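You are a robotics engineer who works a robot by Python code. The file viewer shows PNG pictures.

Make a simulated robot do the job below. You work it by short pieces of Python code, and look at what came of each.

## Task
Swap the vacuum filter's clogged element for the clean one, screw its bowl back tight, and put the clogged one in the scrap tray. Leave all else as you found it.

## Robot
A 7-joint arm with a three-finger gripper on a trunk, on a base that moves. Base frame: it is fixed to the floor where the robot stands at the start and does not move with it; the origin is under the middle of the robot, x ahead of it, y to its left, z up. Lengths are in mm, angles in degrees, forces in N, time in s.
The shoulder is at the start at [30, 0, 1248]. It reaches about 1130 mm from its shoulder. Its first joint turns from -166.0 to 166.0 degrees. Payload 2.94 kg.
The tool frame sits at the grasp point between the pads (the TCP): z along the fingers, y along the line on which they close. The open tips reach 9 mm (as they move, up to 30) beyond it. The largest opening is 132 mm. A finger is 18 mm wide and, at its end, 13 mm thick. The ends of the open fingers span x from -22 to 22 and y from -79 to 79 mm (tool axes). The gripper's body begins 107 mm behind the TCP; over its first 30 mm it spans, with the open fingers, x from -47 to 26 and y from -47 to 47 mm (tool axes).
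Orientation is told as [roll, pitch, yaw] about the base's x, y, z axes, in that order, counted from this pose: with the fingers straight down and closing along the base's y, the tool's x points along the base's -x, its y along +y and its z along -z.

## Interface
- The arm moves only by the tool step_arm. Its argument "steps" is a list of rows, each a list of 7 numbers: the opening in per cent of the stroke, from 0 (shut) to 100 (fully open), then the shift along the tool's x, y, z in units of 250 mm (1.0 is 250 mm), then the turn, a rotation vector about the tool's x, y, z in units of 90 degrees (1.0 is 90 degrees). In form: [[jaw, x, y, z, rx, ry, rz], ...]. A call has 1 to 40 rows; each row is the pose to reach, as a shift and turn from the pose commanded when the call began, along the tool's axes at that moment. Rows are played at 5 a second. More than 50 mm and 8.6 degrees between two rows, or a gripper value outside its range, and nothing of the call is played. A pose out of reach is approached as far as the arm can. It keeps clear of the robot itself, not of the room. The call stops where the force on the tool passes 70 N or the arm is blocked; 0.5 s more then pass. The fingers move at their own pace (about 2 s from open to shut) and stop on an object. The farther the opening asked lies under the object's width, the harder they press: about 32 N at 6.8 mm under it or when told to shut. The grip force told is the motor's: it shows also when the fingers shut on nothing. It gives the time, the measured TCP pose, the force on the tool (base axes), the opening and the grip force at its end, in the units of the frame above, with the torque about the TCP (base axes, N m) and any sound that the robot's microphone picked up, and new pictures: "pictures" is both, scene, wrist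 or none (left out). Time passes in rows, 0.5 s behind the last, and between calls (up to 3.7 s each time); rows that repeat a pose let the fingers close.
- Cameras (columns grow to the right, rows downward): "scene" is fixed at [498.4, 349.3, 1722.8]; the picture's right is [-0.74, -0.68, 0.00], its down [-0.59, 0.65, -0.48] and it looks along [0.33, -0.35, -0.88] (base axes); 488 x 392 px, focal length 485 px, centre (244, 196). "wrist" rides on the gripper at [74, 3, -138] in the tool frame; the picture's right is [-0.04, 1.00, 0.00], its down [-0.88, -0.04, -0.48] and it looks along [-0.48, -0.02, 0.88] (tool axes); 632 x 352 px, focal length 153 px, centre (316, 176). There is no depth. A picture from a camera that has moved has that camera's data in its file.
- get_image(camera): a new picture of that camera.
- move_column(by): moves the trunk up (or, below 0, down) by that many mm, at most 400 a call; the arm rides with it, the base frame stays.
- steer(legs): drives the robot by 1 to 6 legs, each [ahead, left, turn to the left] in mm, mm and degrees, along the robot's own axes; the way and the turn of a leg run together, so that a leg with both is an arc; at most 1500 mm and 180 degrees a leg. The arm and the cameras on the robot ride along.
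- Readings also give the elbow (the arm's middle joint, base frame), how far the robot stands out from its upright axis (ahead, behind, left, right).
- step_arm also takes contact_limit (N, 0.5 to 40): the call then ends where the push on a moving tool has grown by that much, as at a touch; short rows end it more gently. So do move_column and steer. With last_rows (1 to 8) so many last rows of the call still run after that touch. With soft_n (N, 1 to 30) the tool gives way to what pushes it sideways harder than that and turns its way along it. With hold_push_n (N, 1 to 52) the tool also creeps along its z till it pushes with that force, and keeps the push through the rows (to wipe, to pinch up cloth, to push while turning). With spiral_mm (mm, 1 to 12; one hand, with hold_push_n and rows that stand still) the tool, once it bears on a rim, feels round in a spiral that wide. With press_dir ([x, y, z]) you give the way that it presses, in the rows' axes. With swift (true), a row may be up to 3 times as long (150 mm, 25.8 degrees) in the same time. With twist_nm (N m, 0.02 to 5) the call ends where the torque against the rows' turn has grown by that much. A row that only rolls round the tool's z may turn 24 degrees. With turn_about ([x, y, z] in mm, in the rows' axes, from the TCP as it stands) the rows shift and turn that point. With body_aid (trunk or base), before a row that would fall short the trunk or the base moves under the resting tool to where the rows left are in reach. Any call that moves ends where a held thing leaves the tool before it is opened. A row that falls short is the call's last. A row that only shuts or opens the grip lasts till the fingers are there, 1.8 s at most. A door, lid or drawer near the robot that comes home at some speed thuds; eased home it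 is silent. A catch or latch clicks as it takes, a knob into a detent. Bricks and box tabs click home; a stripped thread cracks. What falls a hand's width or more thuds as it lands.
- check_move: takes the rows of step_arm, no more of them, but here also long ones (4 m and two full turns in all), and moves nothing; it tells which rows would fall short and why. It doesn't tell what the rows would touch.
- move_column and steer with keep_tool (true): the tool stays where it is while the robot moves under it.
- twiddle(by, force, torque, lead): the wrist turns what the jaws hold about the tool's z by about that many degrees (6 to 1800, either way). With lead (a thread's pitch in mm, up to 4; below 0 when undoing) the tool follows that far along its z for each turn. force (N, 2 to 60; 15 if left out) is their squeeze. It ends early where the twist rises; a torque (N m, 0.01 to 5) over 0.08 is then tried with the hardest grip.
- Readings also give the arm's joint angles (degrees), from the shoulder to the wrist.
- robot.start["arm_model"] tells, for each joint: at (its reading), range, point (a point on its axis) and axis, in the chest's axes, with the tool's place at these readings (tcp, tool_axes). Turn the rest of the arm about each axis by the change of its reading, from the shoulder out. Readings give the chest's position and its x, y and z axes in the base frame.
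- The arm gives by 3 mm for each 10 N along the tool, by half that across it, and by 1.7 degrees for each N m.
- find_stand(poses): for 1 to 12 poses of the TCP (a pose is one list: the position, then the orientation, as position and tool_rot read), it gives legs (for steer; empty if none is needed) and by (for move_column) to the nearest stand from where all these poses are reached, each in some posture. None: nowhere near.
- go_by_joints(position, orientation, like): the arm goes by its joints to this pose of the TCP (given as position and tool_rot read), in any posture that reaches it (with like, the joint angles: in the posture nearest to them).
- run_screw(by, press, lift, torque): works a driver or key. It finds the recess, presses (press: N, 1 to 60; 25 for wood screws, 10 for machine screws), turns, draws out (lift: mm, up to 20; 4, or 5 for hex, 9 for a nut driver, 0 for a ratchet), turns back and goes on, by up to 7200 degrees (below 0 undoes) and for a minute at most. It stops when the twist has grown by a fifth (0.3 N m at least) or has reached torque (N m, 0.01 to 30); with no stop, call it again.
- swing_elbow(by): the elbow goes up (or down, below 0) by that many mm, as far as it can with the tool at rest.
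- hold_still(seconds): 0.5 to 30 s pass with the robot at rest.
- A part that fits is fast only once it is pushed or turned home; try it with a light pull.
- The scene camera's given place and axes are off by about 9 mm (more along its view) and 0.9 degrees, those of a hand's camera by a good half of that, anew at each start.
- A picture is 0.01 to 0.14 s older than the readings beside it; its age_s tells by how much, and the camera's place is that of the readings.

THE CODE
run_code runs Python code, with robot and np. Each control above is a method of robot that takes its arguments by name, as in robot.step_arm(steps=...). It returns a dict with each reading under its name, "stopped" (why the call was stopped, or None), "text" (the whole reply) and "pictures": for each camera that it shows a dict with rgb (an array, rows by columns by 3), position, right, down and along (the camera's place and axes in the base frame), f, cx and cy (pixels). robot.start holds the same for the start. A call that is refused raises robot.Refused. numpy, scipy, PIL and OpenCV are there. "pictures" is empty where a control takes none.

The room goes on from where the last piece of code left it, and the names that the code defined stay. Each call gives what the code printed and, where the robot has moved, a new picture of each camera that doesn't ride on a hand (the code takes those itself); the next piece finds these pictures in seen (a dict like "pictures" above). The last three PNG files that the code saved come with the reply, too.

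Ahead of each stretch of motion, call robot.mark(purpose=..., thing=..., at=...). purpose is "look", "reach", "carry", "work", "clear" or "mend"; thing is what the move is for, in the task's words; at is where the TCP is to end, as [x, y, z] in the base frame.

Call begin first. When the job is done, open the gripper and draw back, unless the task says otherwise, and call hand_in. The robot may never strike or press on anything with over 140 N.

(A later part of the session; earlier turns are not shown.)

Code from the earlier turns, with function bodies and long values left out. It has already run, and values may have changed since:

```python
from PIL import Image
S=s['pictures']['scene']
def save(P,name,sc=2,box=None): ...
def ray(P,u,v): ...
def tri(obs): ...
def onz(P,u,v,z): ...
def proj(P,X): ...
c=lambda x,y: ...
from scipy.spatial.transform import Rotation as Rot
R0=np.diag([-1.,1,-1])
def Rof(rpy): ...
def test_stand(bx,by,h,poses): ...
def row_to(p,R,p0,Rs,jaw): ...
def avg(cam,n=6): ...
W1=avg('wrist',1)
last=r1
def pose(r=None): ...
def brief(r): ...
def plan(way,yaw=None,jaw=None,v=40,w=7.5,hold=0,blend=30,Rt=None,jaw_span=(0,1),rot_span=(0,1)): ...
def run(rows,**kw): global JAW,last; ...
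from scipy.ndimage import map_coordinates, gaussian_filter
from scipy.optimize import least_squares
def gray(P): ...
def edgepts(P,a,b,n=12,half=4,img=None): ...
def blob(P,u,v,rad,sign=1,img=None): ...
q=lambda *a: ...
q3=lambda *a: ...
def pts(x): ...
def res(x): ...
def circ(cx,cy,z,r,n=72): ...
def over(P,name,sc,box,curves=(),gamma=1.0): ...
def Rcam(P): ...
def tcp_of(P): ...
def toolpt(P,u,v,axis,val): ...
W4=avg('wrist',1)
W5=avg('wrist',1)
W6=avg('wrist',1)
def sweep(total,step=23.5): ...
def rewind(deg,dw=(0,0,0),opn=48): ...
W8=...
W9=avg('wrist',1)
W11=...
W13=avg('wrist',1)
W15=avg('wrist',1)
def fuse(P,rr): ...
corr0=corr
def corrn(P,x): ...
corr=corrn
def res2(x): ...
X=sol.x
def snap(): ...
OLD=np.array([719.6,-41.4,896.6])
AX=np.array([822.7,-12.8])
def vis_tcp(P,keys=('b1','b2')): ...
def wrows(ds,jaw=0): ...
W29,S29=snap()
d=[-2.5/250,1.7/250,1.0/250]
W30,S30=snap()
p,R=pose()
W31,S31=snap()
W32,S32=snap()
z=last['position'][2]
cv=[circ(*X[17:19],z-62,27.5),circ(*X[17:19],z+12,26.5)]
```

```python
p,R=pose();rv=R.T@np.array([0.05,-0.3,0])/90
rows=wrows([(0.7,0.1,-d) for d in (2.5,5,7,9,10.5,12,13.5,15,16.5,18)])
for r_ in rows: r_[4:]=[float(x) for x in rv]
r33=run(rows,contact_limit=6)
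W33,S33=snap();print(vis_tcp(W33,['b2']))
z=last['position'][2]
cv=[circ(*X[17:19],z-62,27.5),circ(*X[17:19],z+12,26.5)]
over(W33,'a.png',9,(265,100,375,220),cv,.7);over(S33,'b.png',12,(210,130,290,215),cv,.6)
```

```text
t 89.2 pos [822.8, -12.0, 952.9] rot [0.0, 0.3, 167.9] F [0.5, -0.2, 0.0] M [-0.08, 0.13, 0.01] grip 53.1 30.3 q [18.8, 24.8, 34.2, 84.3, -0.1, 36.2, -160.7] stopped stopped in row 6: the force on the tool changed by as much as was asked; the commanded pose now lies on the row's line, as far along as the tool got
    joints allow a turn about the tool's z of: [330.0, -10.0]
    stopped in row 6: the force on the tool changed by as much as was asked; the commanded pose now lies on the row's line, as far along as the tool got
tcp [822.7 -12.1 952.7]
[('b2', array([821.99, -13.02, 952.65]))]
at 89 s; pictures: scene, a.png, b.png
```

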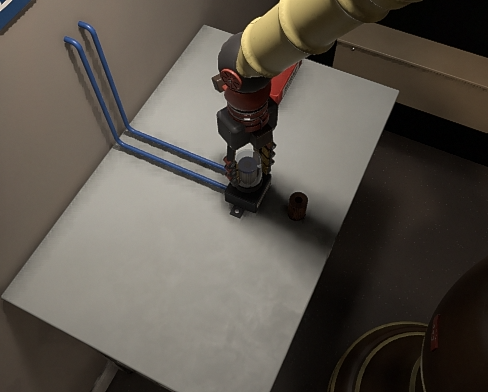

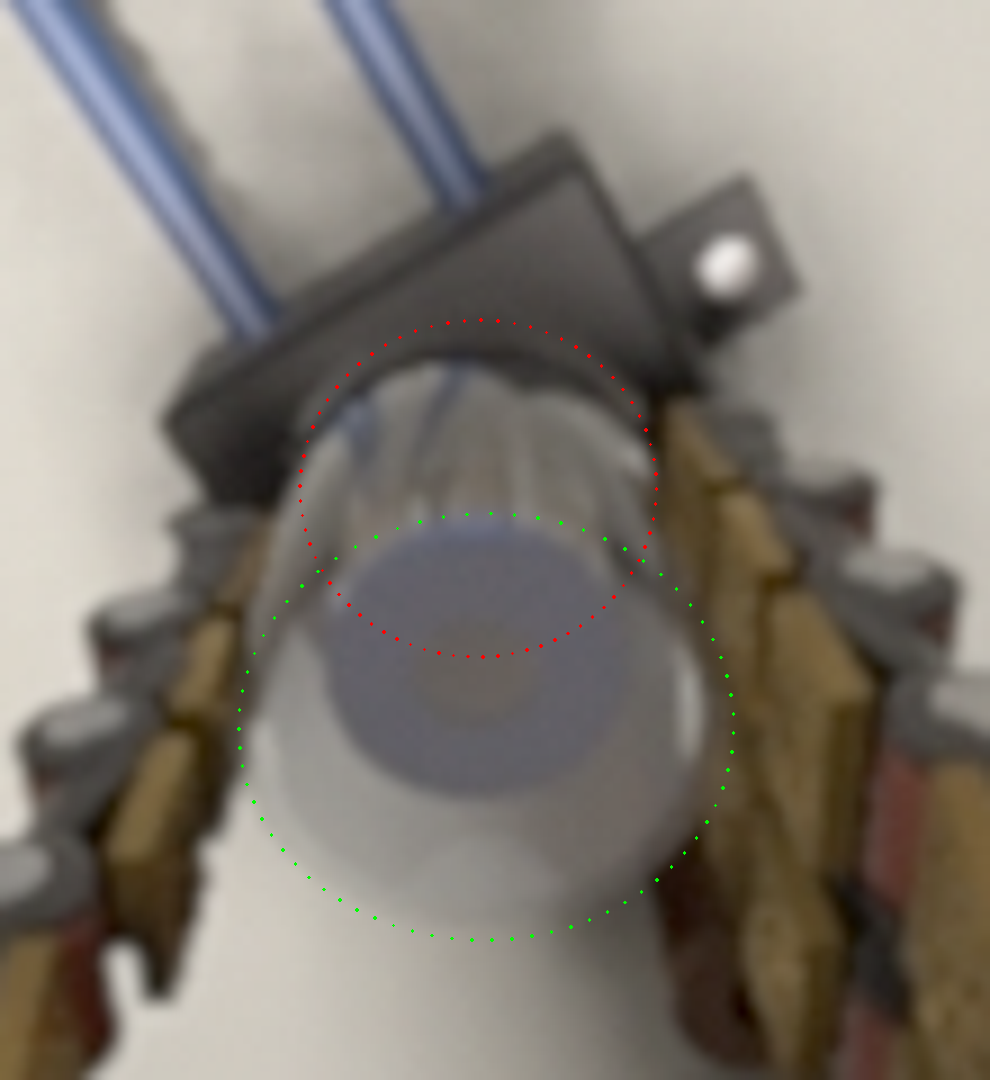

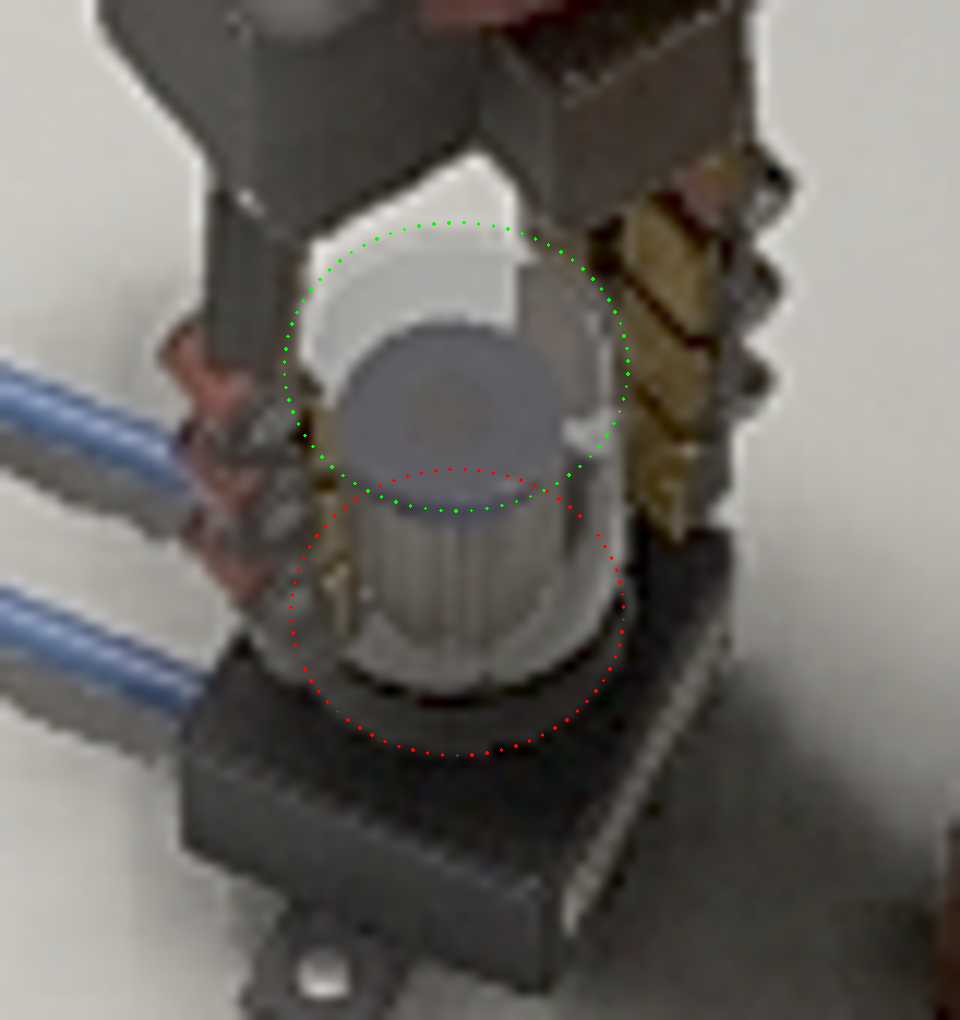

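```python
robot.mark(purpose='work',thing="vacuum filter's bowl",at=[*AX,944])
def screw(total,press=1.7,lead=3.0,step=23.5):
    angs=np.r_[3,10,10+sweep(total-10,step)]
    return [[0,0,0,float((press+lead*a/360)/250),0,0,float(a/90)] for a in angs]
r34=run(screw(325),twist_nm=0.3)
W34,S34=snap();print(vis_tcp(W34))
z=last['position'][2]
cv=[circ(*X[17:19],z-62,27.5),circ(*X[17:19],z+12,26.5)]
over(W34,'a.png',9,(265,100,375,220),cv,.7);over(S34,'b.png',12,(210,130,290,215),cv,.6)
```

```text
t 93.0 pos [821.4, -12.4, 948.2] rot [0.4, 0.8, -157.1] F [1.0, -2.5, 1.2] M [-0.15, 0.09, 0.05] grip 53.1 29.7 q [18.8, 24.5, 34.7, 84.6, -0.3, 35.0, 164.6] stopped None
    joints allow a turn about the tool's z of: [0.0, -330.0]
tcp [821.6 -13.  949.4]
[('b1', array([822.4 , -13.35, 949.41]))]
at 93 s; pictures: scene, a.png, b.png
```

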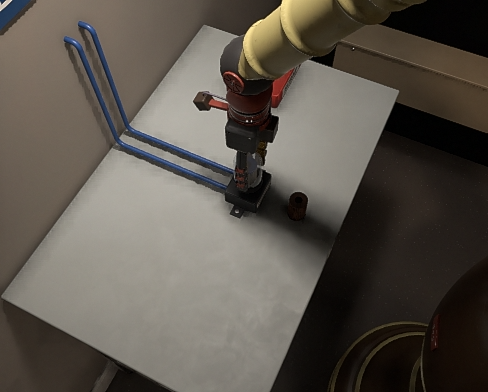

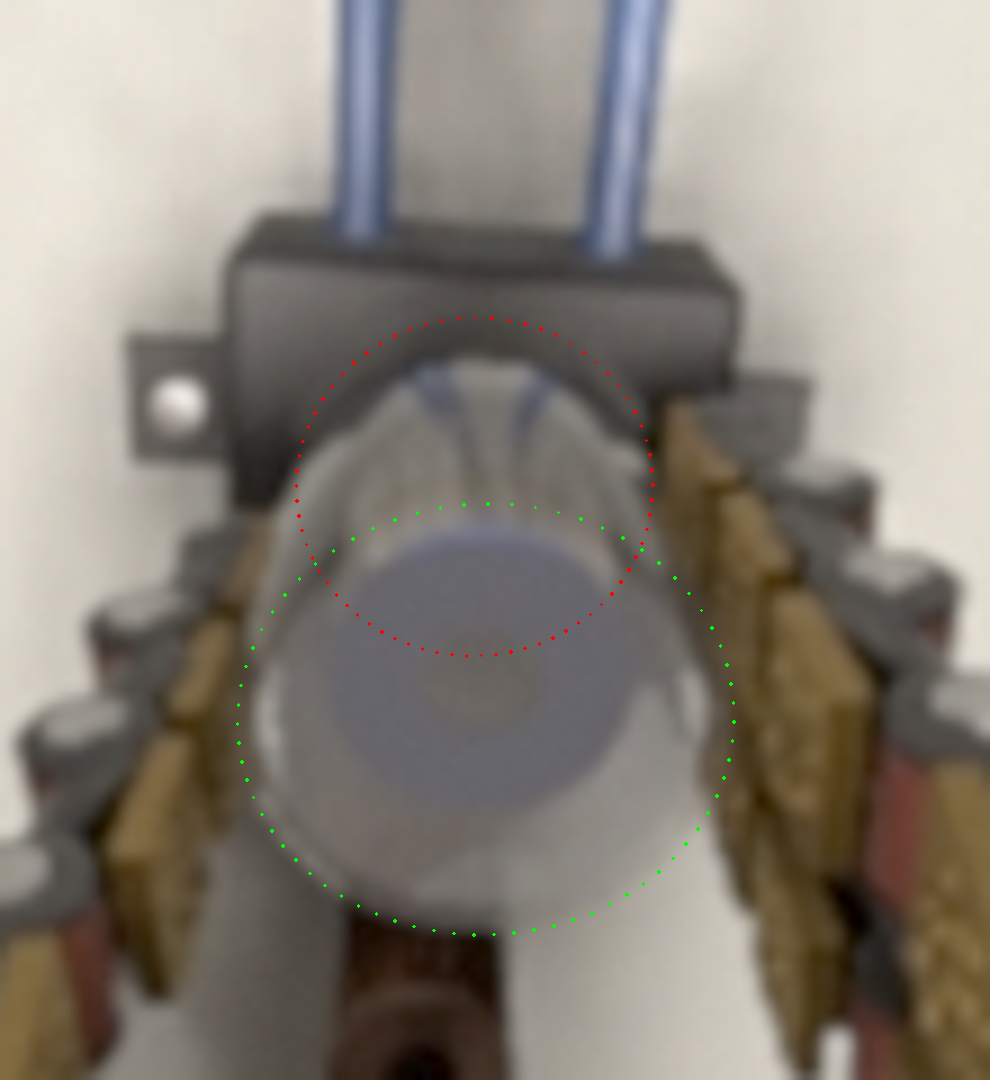

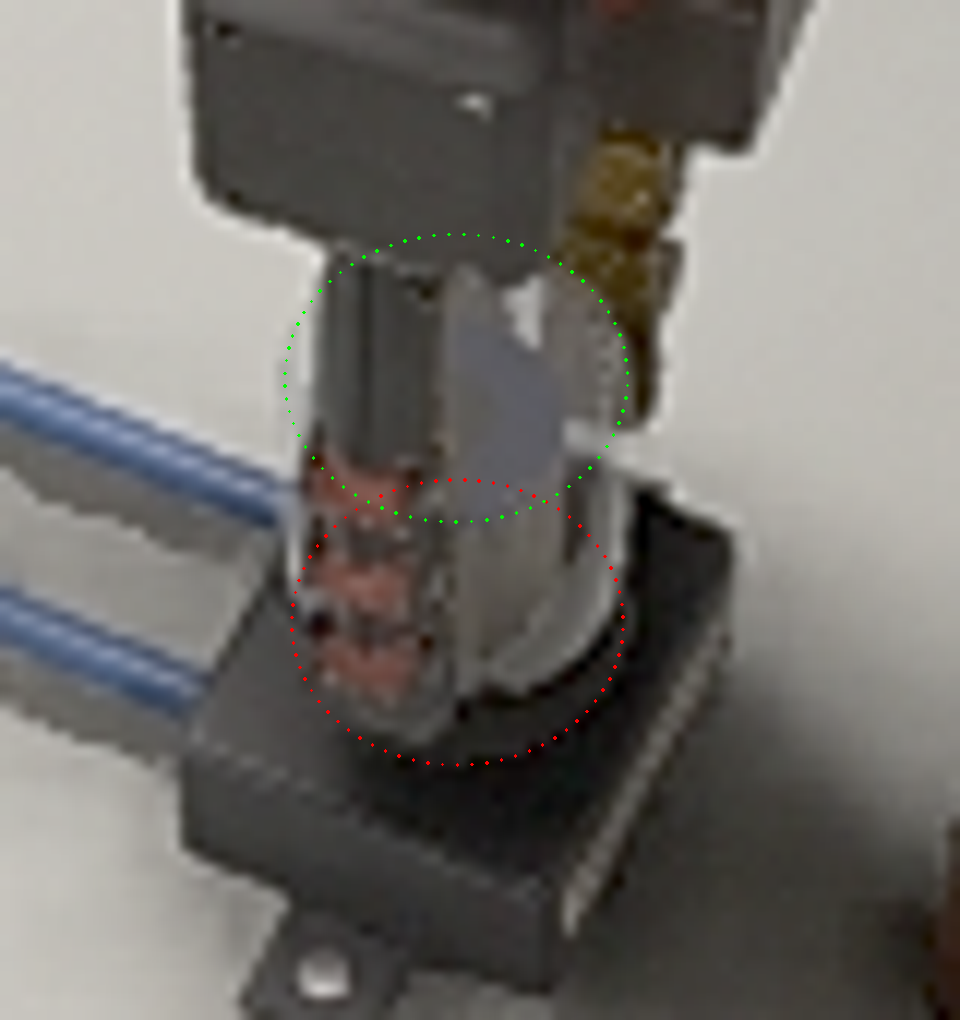

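```python
eul=lambda P:Rot.from_matrix(tcp_of(P)[1]@R0).as_euler('xyz',degrees=True).round(2)
print(eul(W33),eul(W34),tcp_of(W33)[1][:,2],tcp_of(W34)[1][:,2])
r35=run(rewind(-325,(0.2,-0.2,0.3)))
W35,S35=snap();print(vis_tcp(W35,['b2']),eul(W35))
r36=run(screw(325,press=0.8,lead=3.2),twist_nm=0.3)
W36,S36=snap();print(vis_tcp(W36),eul(W36))
over(W36,'a.png',9,(265,100,375,220),[],.7);over(S35,'b.png',12,(210,130,290,215),[],.6)
```

```text
[ -0.05   0.35 167.94] [   0.38    0.82 -157.11] [ 0.00620008 -0.00034425 -0.99998072] [ 0.01581921 -0.0004572  -0.99987476]
t 98.5 pos [821.8, -12.9, 947.8] rot [0.0, 0.5, 168.0] F [0.2, 0.3, 2.6] M [-0.02, -0.05, -0.05] grip 53.1 30.7 q [18.7, 24.7, 34.8, 84.3, -0.1, 35.3, -160.6] stopped None
    joints allow a turn about the tool's z of: [330.0, -10.0]
tcp [822.  -12.8 948.2]
[('b2', array([821.06, -12.17, 948.24]))] [ -0.05   0.62 168.  ]
t 102.3 pos [820.1, -12.3, 945.1] rot [0.0, 0.3, -157.3] F [-2.9, -1.9, 4.2] M [0.11, 0.22, 0.05] grip 53.1 31.0 q [18.9, 25.1, 35.1, 83.7, 0.1, 35.6, 164.2] stopped None
    joints allow a turn about the tool's z of: [0.0, -330.0]
tcp [820.5 -12.9 945.6]
[] [  -0.01    0.32 -157.25]
at 102 s; pictures: scene, a.png, b.png
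```

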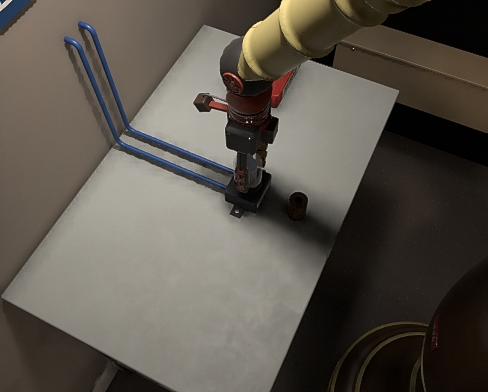

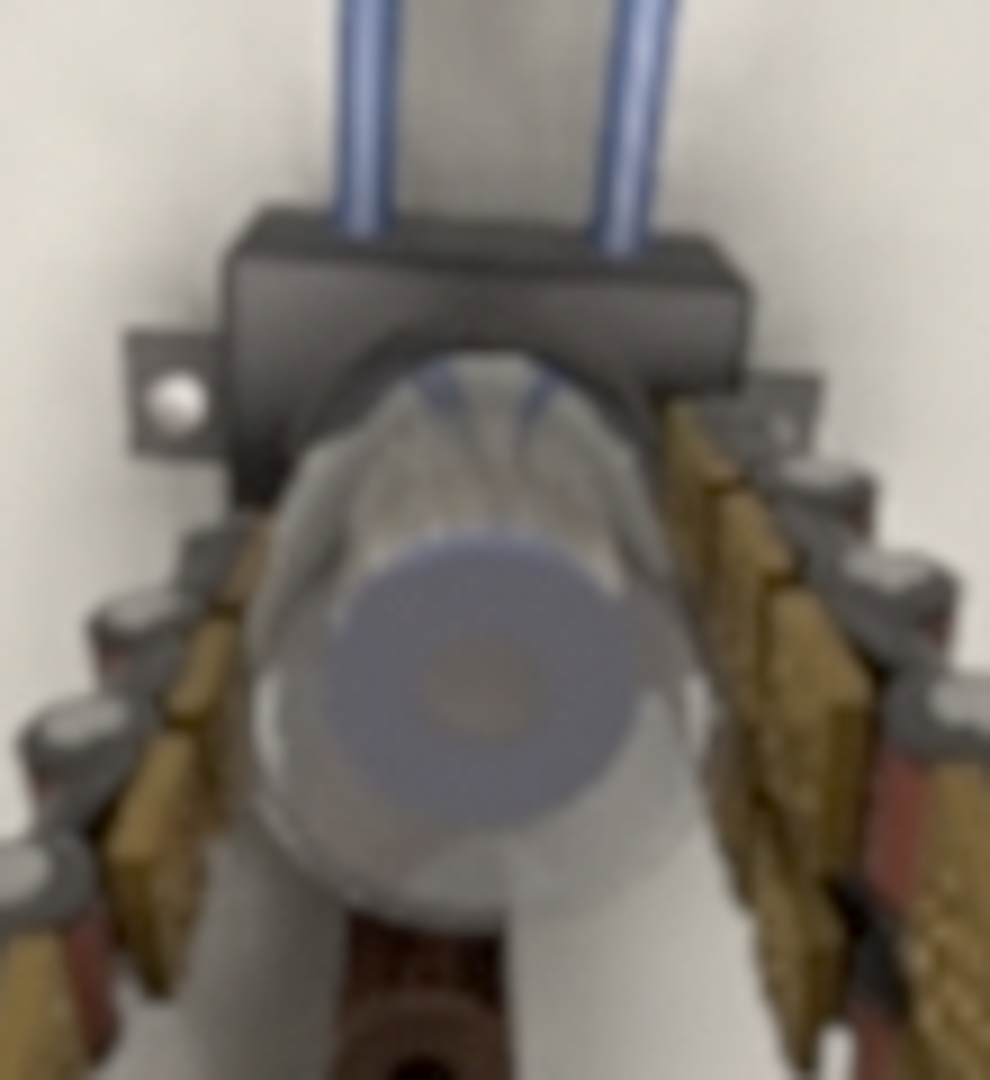

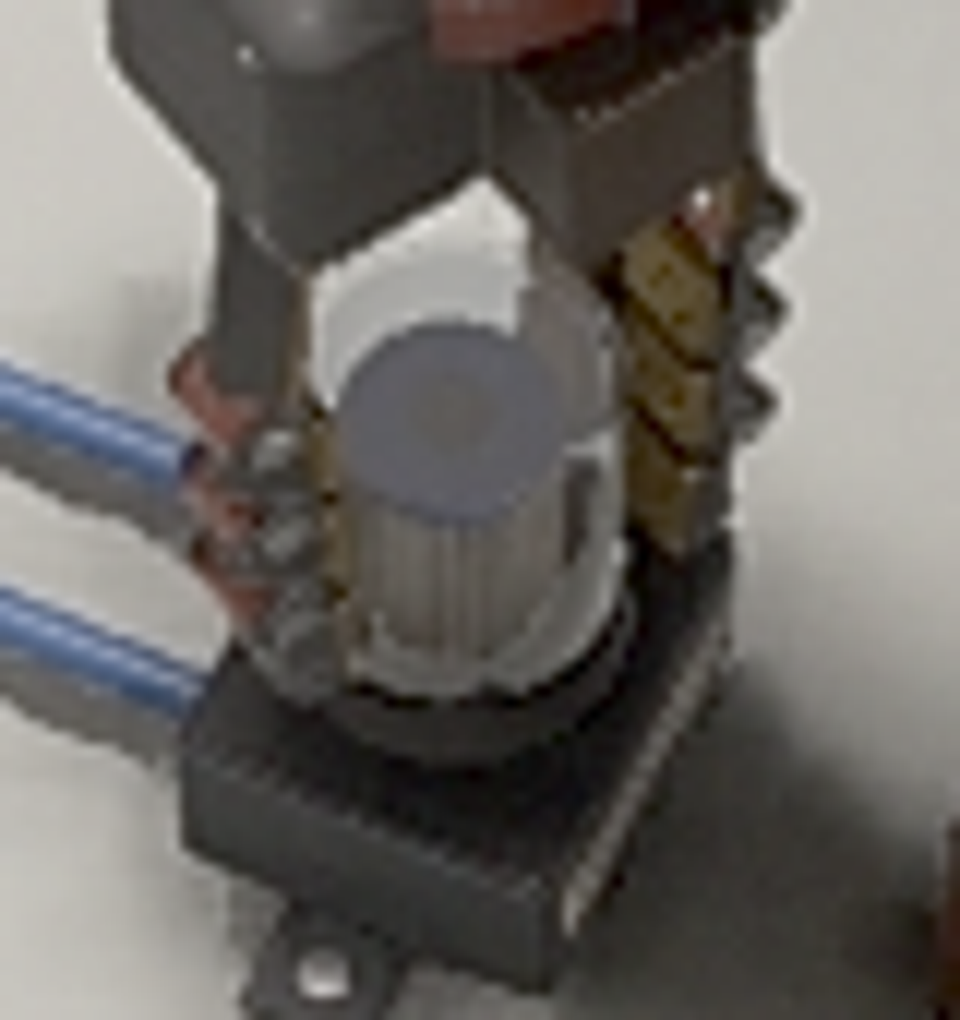

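```python
r37=run(rewind(-325,(0.2,-0.2,1.2)))
W37,S37=snap();print(vis_tcp(W37,['b2']),eul(W37))
r38=run(screw(325,press=0.5,lead=3.0,step=12),twist_nm=0.3)
W38,S38=snap();print(vis_tcp(W38),eul(W38))
over(W38,'a.png',9,(265,100,375,220),[],.7);over(S38,'b.png',12,(210,130,290,215),[],.6)
```

```text
t 108.3 pos [822.6, -13.1, 946.5] rot [-0.2, 0.6, 168.0] F [2.7, 3.2, 0.0] M [0.01, -0.03, 0.01] grip 53.7 30.6 q [18.9, 24.7, 35.2, 84.0, 0.1, 35.2, -161.0] stopped None
    joints allow a turn about the tool's z of: [330.0, -10.0]
tcp [822.3 -12.7 946.7]
[('b2', array([822.39, -12.53, 946.72]))] [ -0.21   0.65 168.07]
t 114.7 pos [822.8, -13.7, 943.1] rot [0.0, 0.6, -157.2] F [-0.3, 2.5, 1.3] M [0.03, -0.03, 0.04] grip 53.7 30.2 q [19.0, 24.9, 35.5, 83.5, 0.3, 35.2, 164.0] stopped None
    joints allow a turn about the tool's z of: [0.0, -330.0]
tcp [822.8 -13.3 943.7]
[] [   0.04    0.62 -157.22]
at 115 s; pictures: scene, a.png, b.png
```

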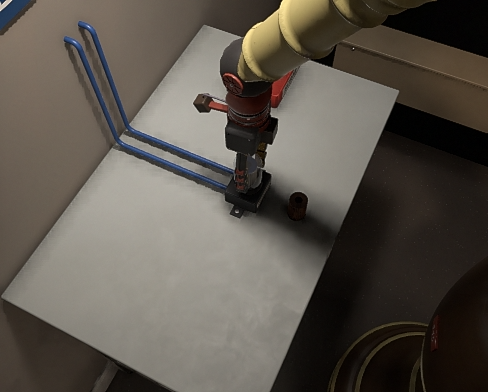

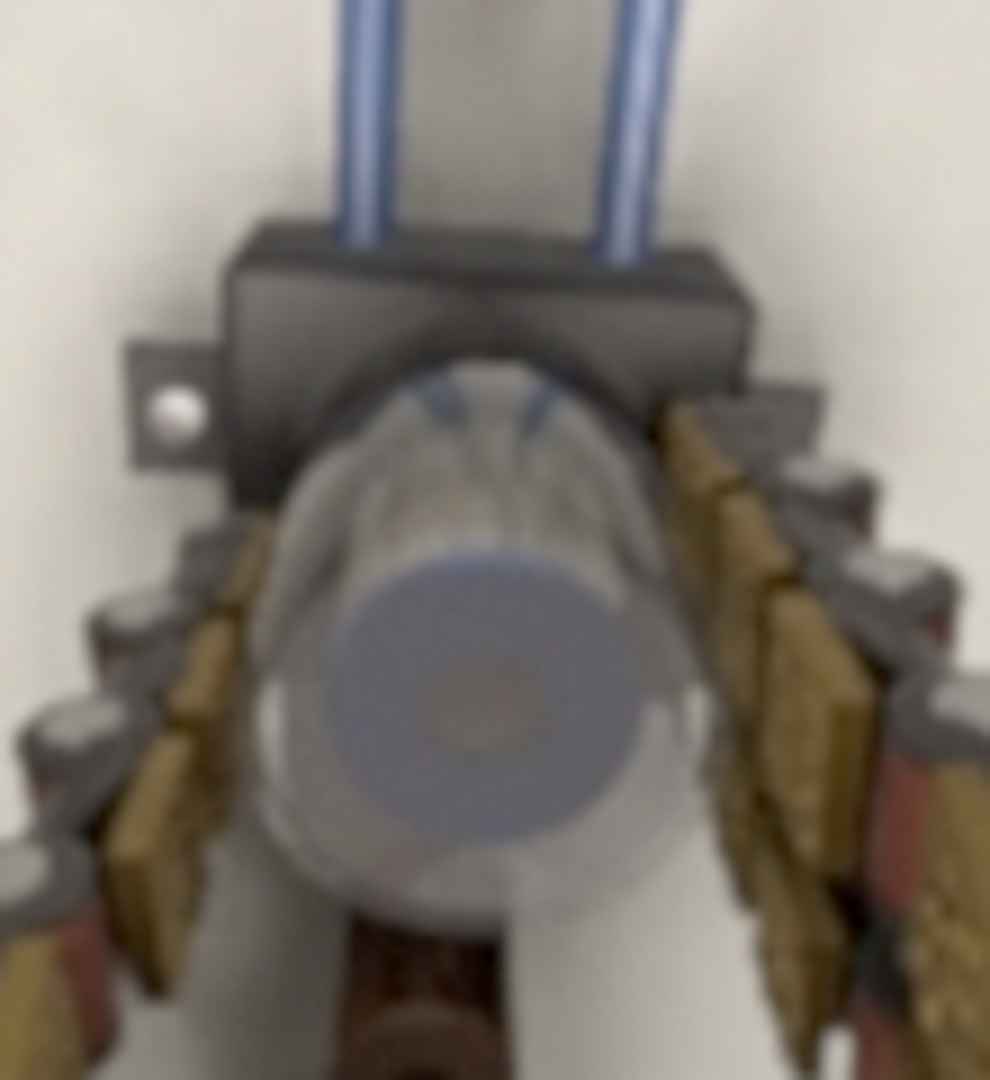

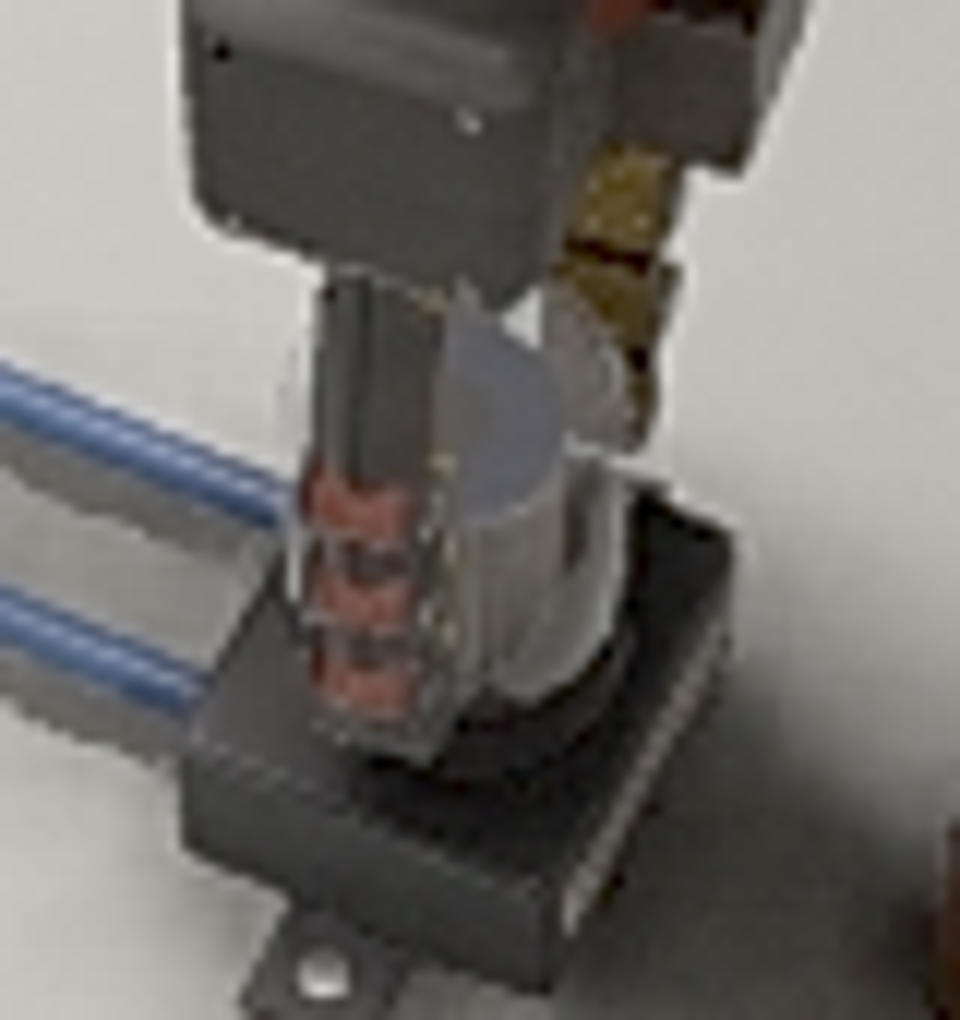

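```python
r39=run(rewind(-230,(0,0.2,0.3)))
W39,S39=snap();print(vis_tcp(W39),eul(W39))
r40=run(screw(200,press=0.5,lead=3.0,step=8),twist_nm=0.3)
W40,S40=snap();print(vis_tcp(W40),eul(W40))
over(W40,'a.png',9,(265,100,375,220),[],.7);over(S40,'b.png',12,(210,130,290,215),[],.6)
```

```text
t 119.4 pos [822.0, -14.0, 942.6] rot [-0.4, -0.4, 73.0] F [0.8, 0.1, 0.3] M [0.08, 0.12, -0.05] grip 53.7 31.3 q [19.0, 25.0, 35.4, 83.5, 0.4, 35.3, -66.4] stopped None
    joints allow a turn about the tool's z of: [230.0, -100.0]
tcp [823.1 -13.2 943.3]
[('b2', array([822.37, -13.29, 943.33]))] [-0.4  -0.32 73.  ]
t 122.9 pos [822.7, -13.2, 942.9] rot [-0.3, -0.6, -25.8] F [-0.3, 0.5, -0.4] M [-0.03, -0.08, -0.35] grip 53.7 30.7 q [18.7, 25.1, 35.4, 83.3, -0.8, 35.5, 33.8] stopped stopped in row 15: the torque grew by the amount asked; the commanded pose is now the measured one
    joints allow a turn about the tool's z of: [130.0, -200.0]
    stopped in row 15: the torque grew by the amount asked; the commanded pose is now the measured one
tcp [822.8 -12.8 943.5]
[('b1', array([822.96, -12.98, 943.45]))] [ -0.29  -0.52 -25.75]
at 123 s; pictures: scene, a.png, b.png
```

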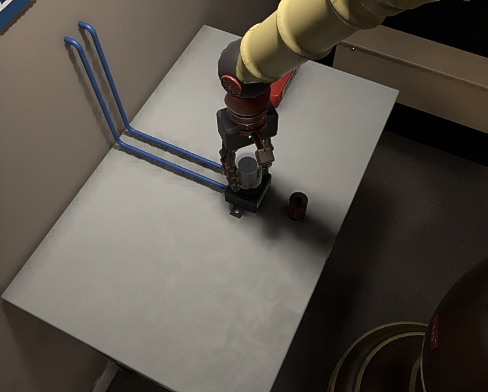

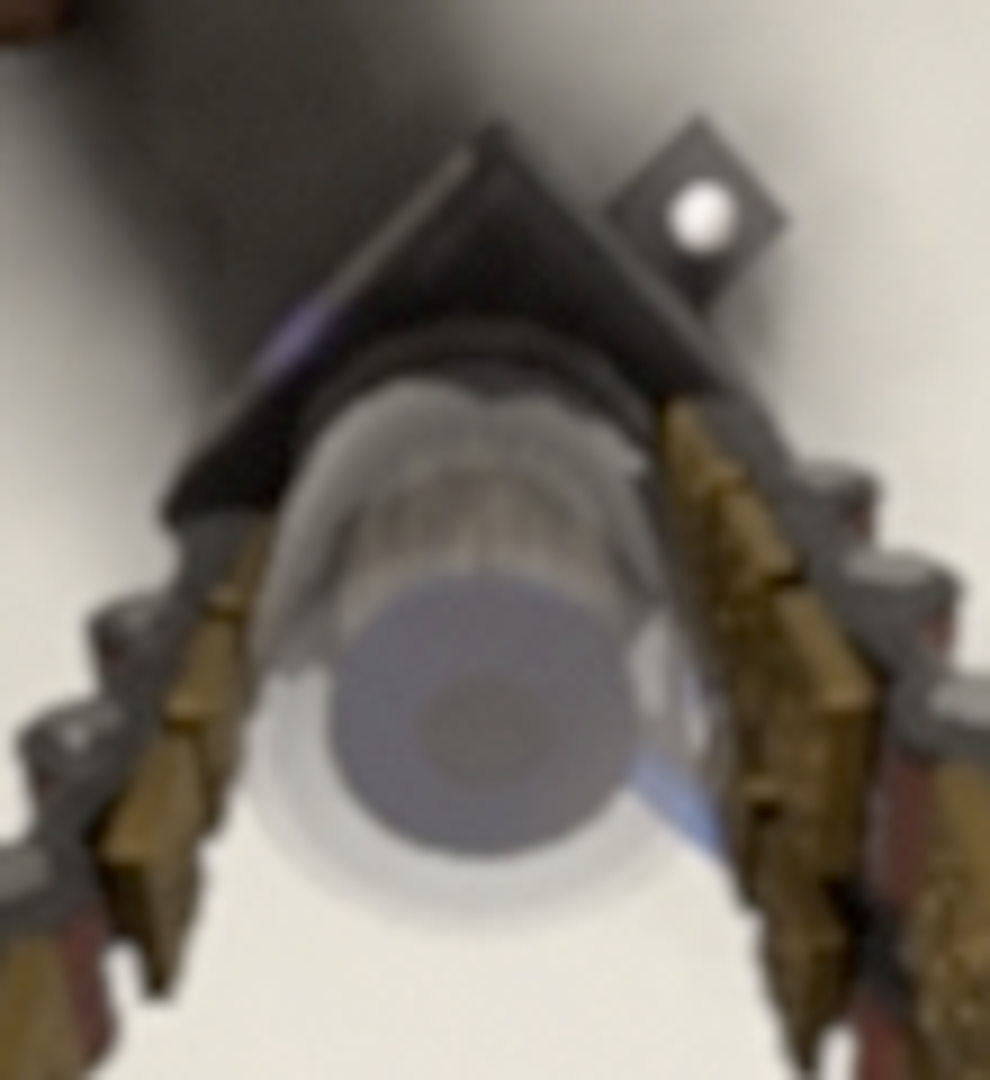

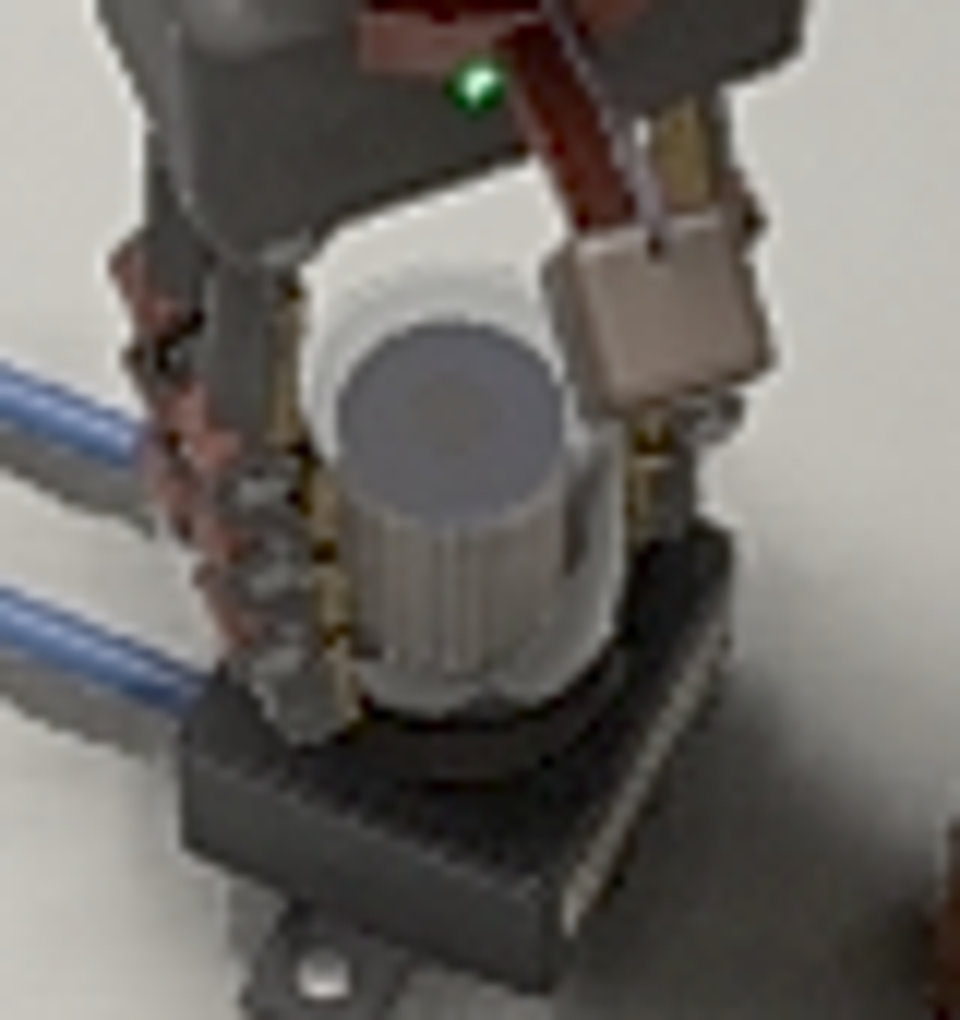

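```python
r41=run([[0,0,0,0,0,0,a/90] for a in (2,4,6,8,10)],twist_nm=1.0)
```

```text
t 124.1 pos [821.0, -13.0, 942.9] rot [-0.2, -0.3, -33.7] F [-2.2, 3.0, -0.1] M [0.13, 0.07, 0.72] grip 53.2 30.3 q [18.7, 25.2, 35.4, 83.2, -0.4, 35.8, 41.1] stopped None
    joints allow a turn about the tool's z of: [120.0, -210.0]
at 124 s; pictures: scene
```

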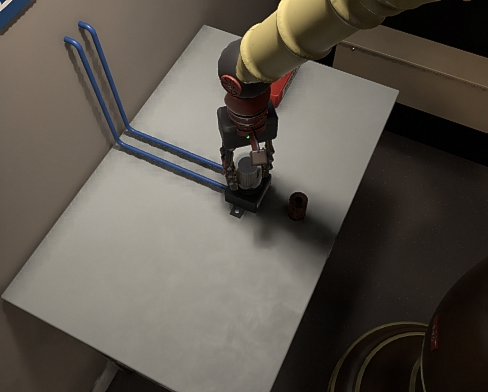

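```python
W41,S41=snap()
def crop(P,box=(265,115,375,220),sc=6,g=.6):
    im=Image.fromarray((255*(np.asarray(P['rgb'],float)/255)**g).astype(np.uint8)).crop(box);return np.asarray(im.resize((im.width*sc,im.height*sc),Image.BICUBIC))
Image.fromarray(np.vstack([np.hstack([crop(W4),crop(W5)]),np.hstack([crop(W40),crop(W41)])])).save('a.png')
def shift(A,B,box):
    a=gray(A);b=gray(B);yy,xx=np.mgrid[box[1]:box[3],box[0]:box[2]]
    f=lambda d:(map_coordinates(b,[yy+d[1],xx+d[0]],order=3)*d[2]-a[yy,xx]).ravel()
    return least_squares(f,[0.01,0.01,1]).x.round(2)
for A,B in ((W4,W5),(W40,W41)):
    print(shift(A,B,(280,162,292,190)),shift(A,B,(342,150,358,180)))
```

```text
tcp [821.9 -12.8 942.7]
[0.01 0.09 1.03] [0.02 0.33 1.03]
[-0.16  0.07  1.05] [0.07 0.11 0.98]
at 124 s; pictures: a.png
```

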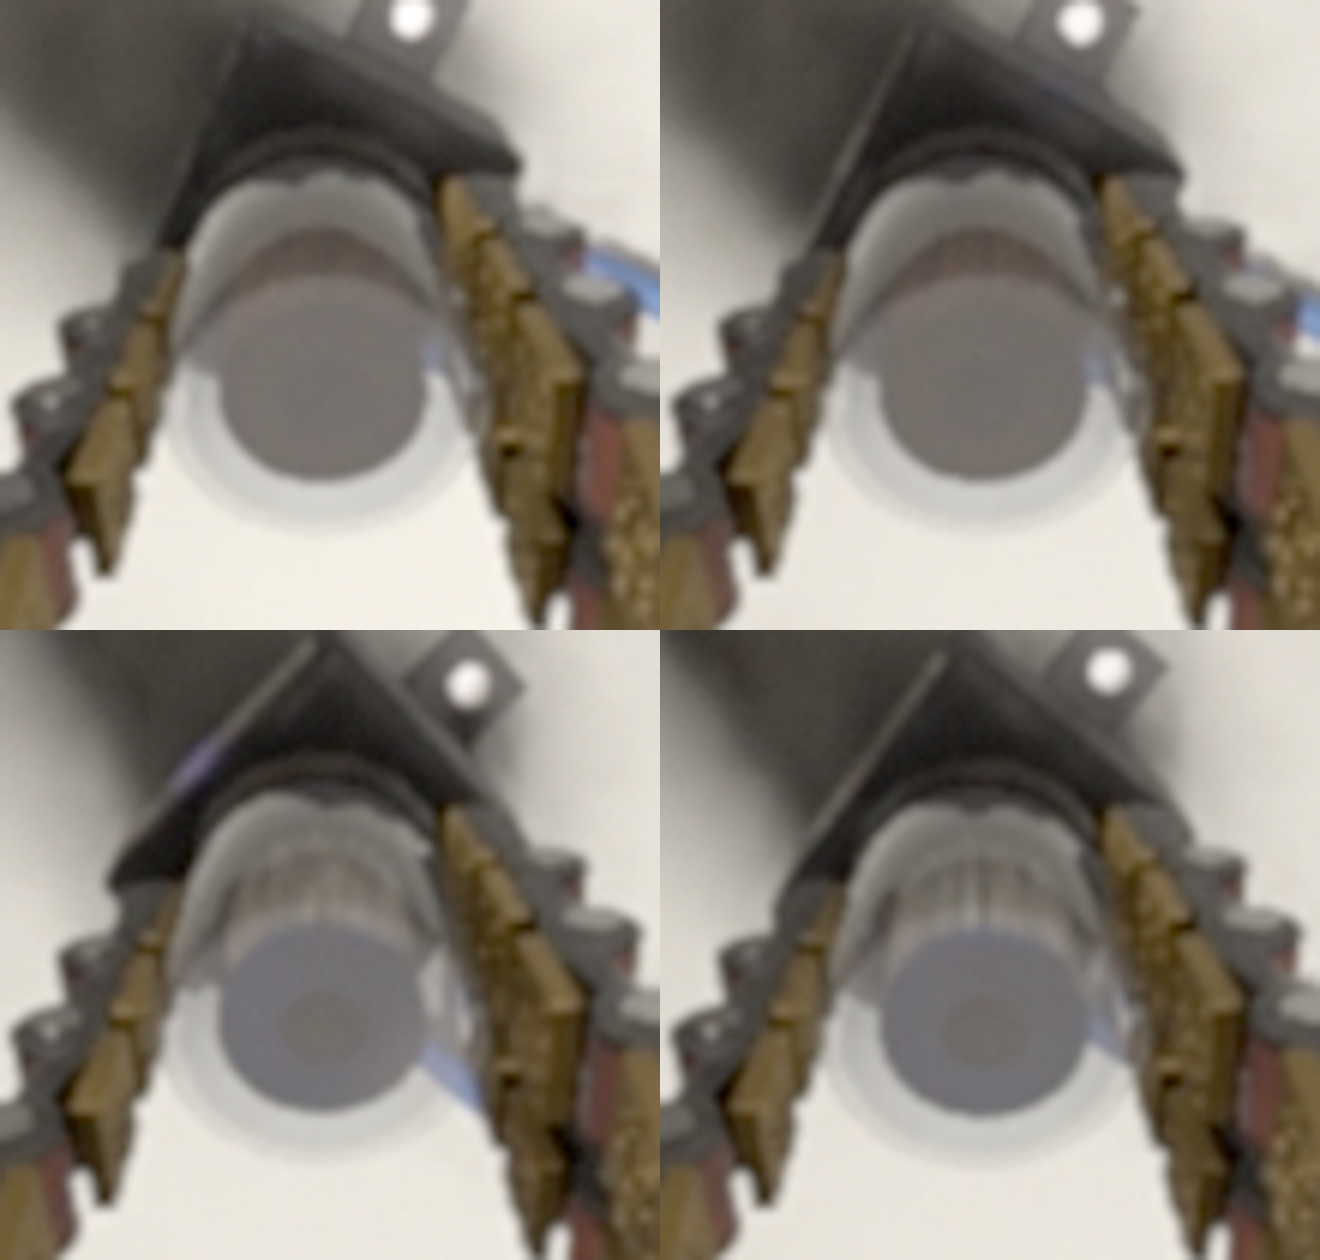

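```python
Sc=corr0(S,X);W1c=corr(W1,X)
print(tri([(Sc,215+63.0,25+70.8),(W1c,652/2.5,331/2.5)]),tri([(Sc,215+88.2,25+23.8),(W1c,482/2.5,321/2.5)]))
TC=[onz(Sc,215+a/10,25+b/10,886) for a,b in ((630,712),(886,238),(395,84),(106,535))];print(np.round(TC),np.mean(TC,0))
u,v=proj(corr0(S29,X),[*OLD[:2],X[25]]);o=onz(corr0(S29,X),*blob(S29,u,v,6,-1,S29['rgb'][...,0]),X[25]);print('old',o)
p,R=pose()
robot.mark(purpose='clear',thing="vacuum filter's bowl",at=[*p])
run([[52,0,0,0,0,0,0]])
W42,S42=snap()
p,R=pose()
robot.mark(purpose='reach',thing="clogged element",at=[*OLD])
r43=run(plan([[p[0],p[1],1018],[*OLD[:2],1005],[*OLD]],yaw=-20,jaw=46,v=32,blend=28,rot_span=(.2,.7),jaw_span=(.4,.7)))
W43,S43=snap()
over(W43,'a.png',10,(255,110,385,230),[circ(*OLD[:2],X[25],17)],.6)
Image.fromarray(np.hstack([crop(S,(218,145,280,220),11,.7),crop(S43,(218,145,280,220),11,.7)])).save('b.png')
```

```text
(array([ 898.6, -197.2,  923.2]), [3.9, 3.9]) (array([ 963.7, -363.9,  894. ]), [1.3, 1.3])
[[ 921. -221.  886.]
 [ 969. -371.  886.]
 [1089. -333.  886.]
 [1043. -182.  886.]] [1005.651794  -276.9742681  886.       ]
old [719.13835971 -42.17725269 898.87498413]
t 125.0 pos [823.3, -13.0, 943.4] rot [-0.4, -0.7, -35.3] F [-0.2, -0.3, 0.9] M [0.0, -0.02, 0.0] grip 68.4 0.2 q [18.6, 25.2, 35.4, 83.2, -1.1, 35.7, 43.4] stopped None
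    mean force: [-1.35, 0.73, 0.0]
    joints allow a turn about the tool's z of: [120.0, -210.0]
tcp [823.9 -13.2 943.5]
t 127.9 pos [719.7, -41.6, 897.2] rot [0.3, -0.1, -19.9] F [0.2, -0.7, 0.0] M [0.02, -0.03, -0.04] grip 60.7 0.1 q [20.8, 17.5, 43.7, 95.9, 0.7, 22.5, 24.4] stopped None
    joints allow a turn about the tool's z of: [140.0, -190.0]
tcp [719.5 -41.3 897.6]
at 128 s; pictures: scene, a.png, b.png
```

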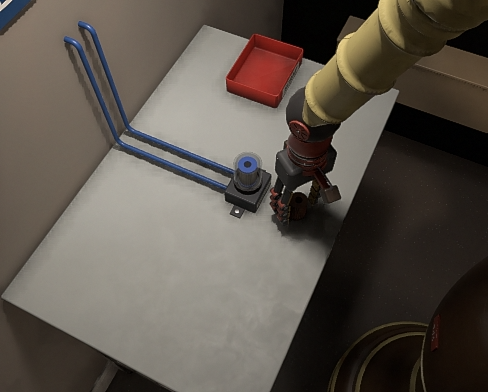

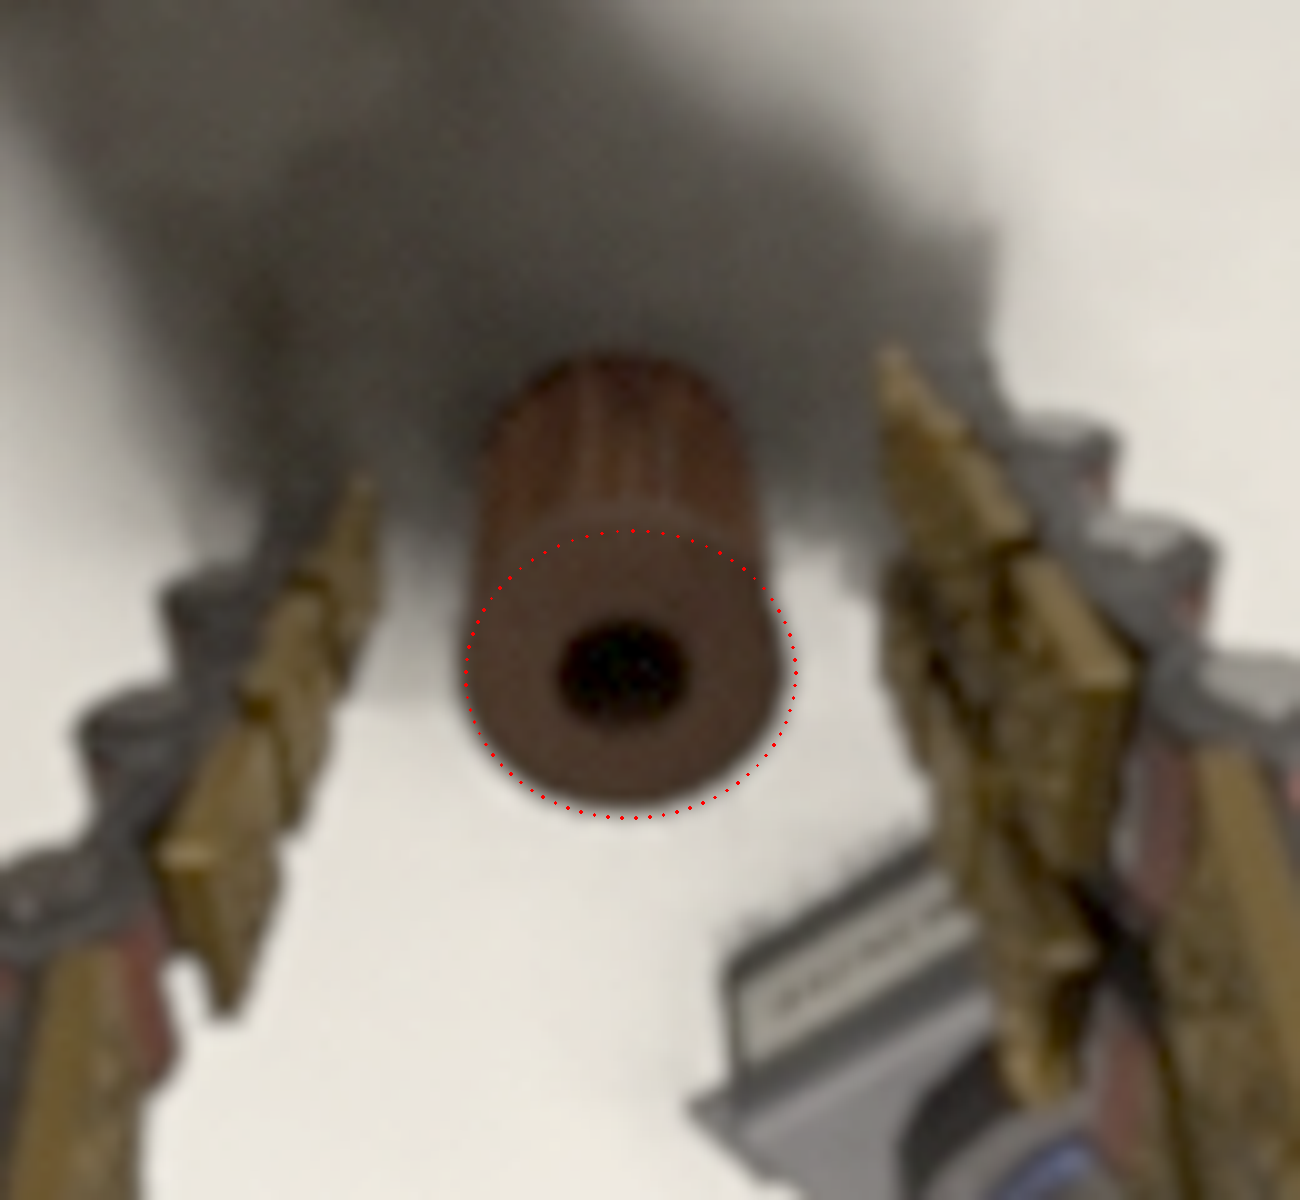

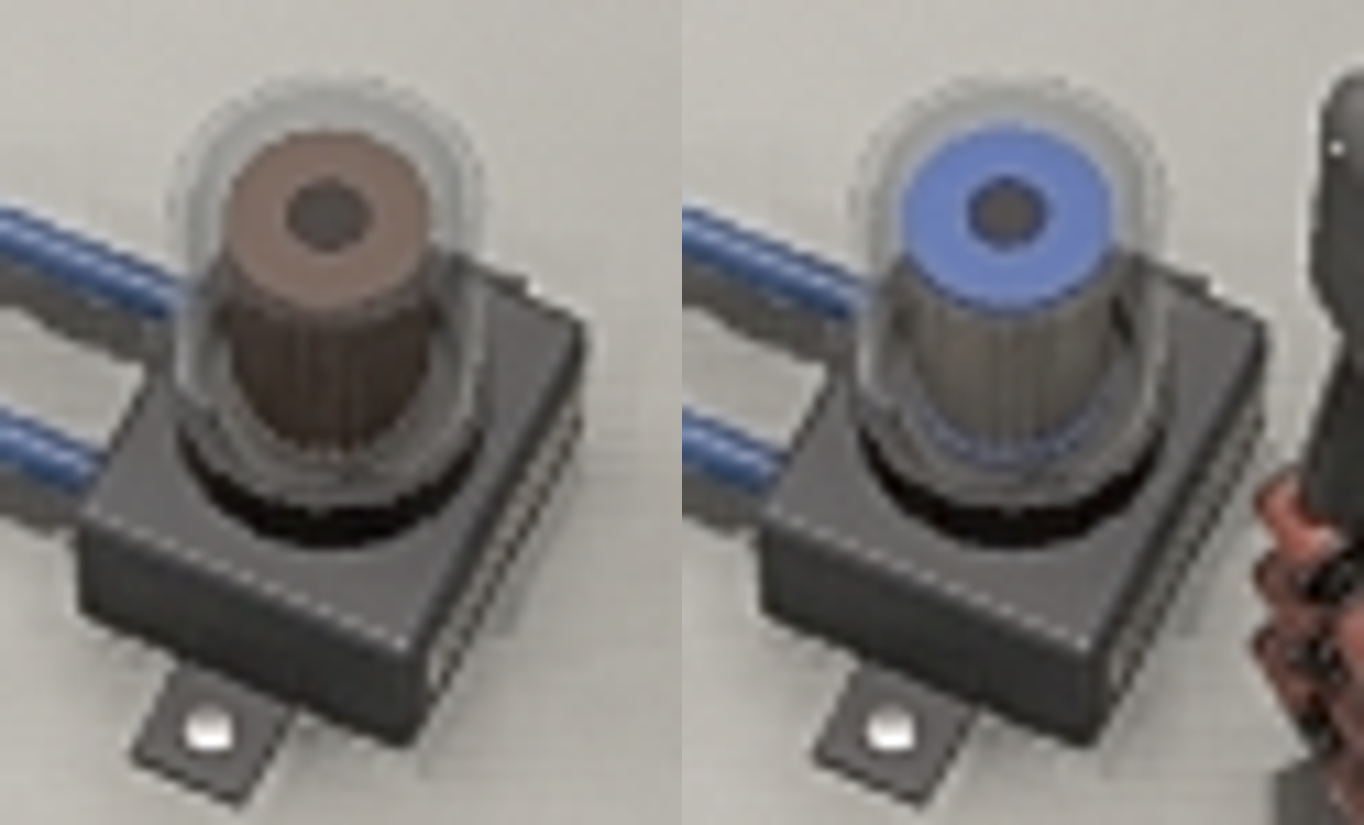

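```python
TP=np.array([994.,-271.])
d=[0.6/250,-0.6/250,0]
r44=run([[40,*d,0,0,0],[0,*d,0,0,0]])
assert 30<r44['grip_width']<38
p,R=pose()
rows=plan([[p[0],p[1]-2,965],[770,-110,1012],[*TP,1012],[*TP,972]],yaw=0,v=40,blend=40,rot_span=(.2,.85))
t=robot.check_move(steps=rows)['text'];print(t)
if 'every row' in t:
    robot.mark(purpose='carry',thing="clogged element",at=[*TP,900])
    r45=run(rows)
    W45,S45=snap()
    save(W45,'w.png',2.5);save(S45,'b.png',7,(200,0,330,130))
```

```text
t 129.4 pos [717.7, -39.9, 896.1] rot [0.3, 0.0, -19.6] F [0.0, -0.5, 1.9] M [0.01, -0.02, 0.03] grip 34.7 31.7 q [20.8, 17.4, 43.7, 96.0, 0.7, 22.5, 24.1] stopped None
    joints allow a turn about the tool's z of: [140.0, -190.0]
every row is in reach
t 133.1 pos [995.0, -272.9, 971.3] rot [-0.2, 0.0, -0.1] F [-0.4, -0.7, 0.0] M [-0.02, -0.02, -0.04] grip 34.7 32.3 q [39.7, 52.0, 18.5, 50.3, -0.1, 58.8, -13.5] stopped None
    joints allow a turn about the tool's z of: [180.0, -150.0]
tcp [ 995.7 -272.8  971.5]
at 133 s; pictures: scene, w.png, b.png
```

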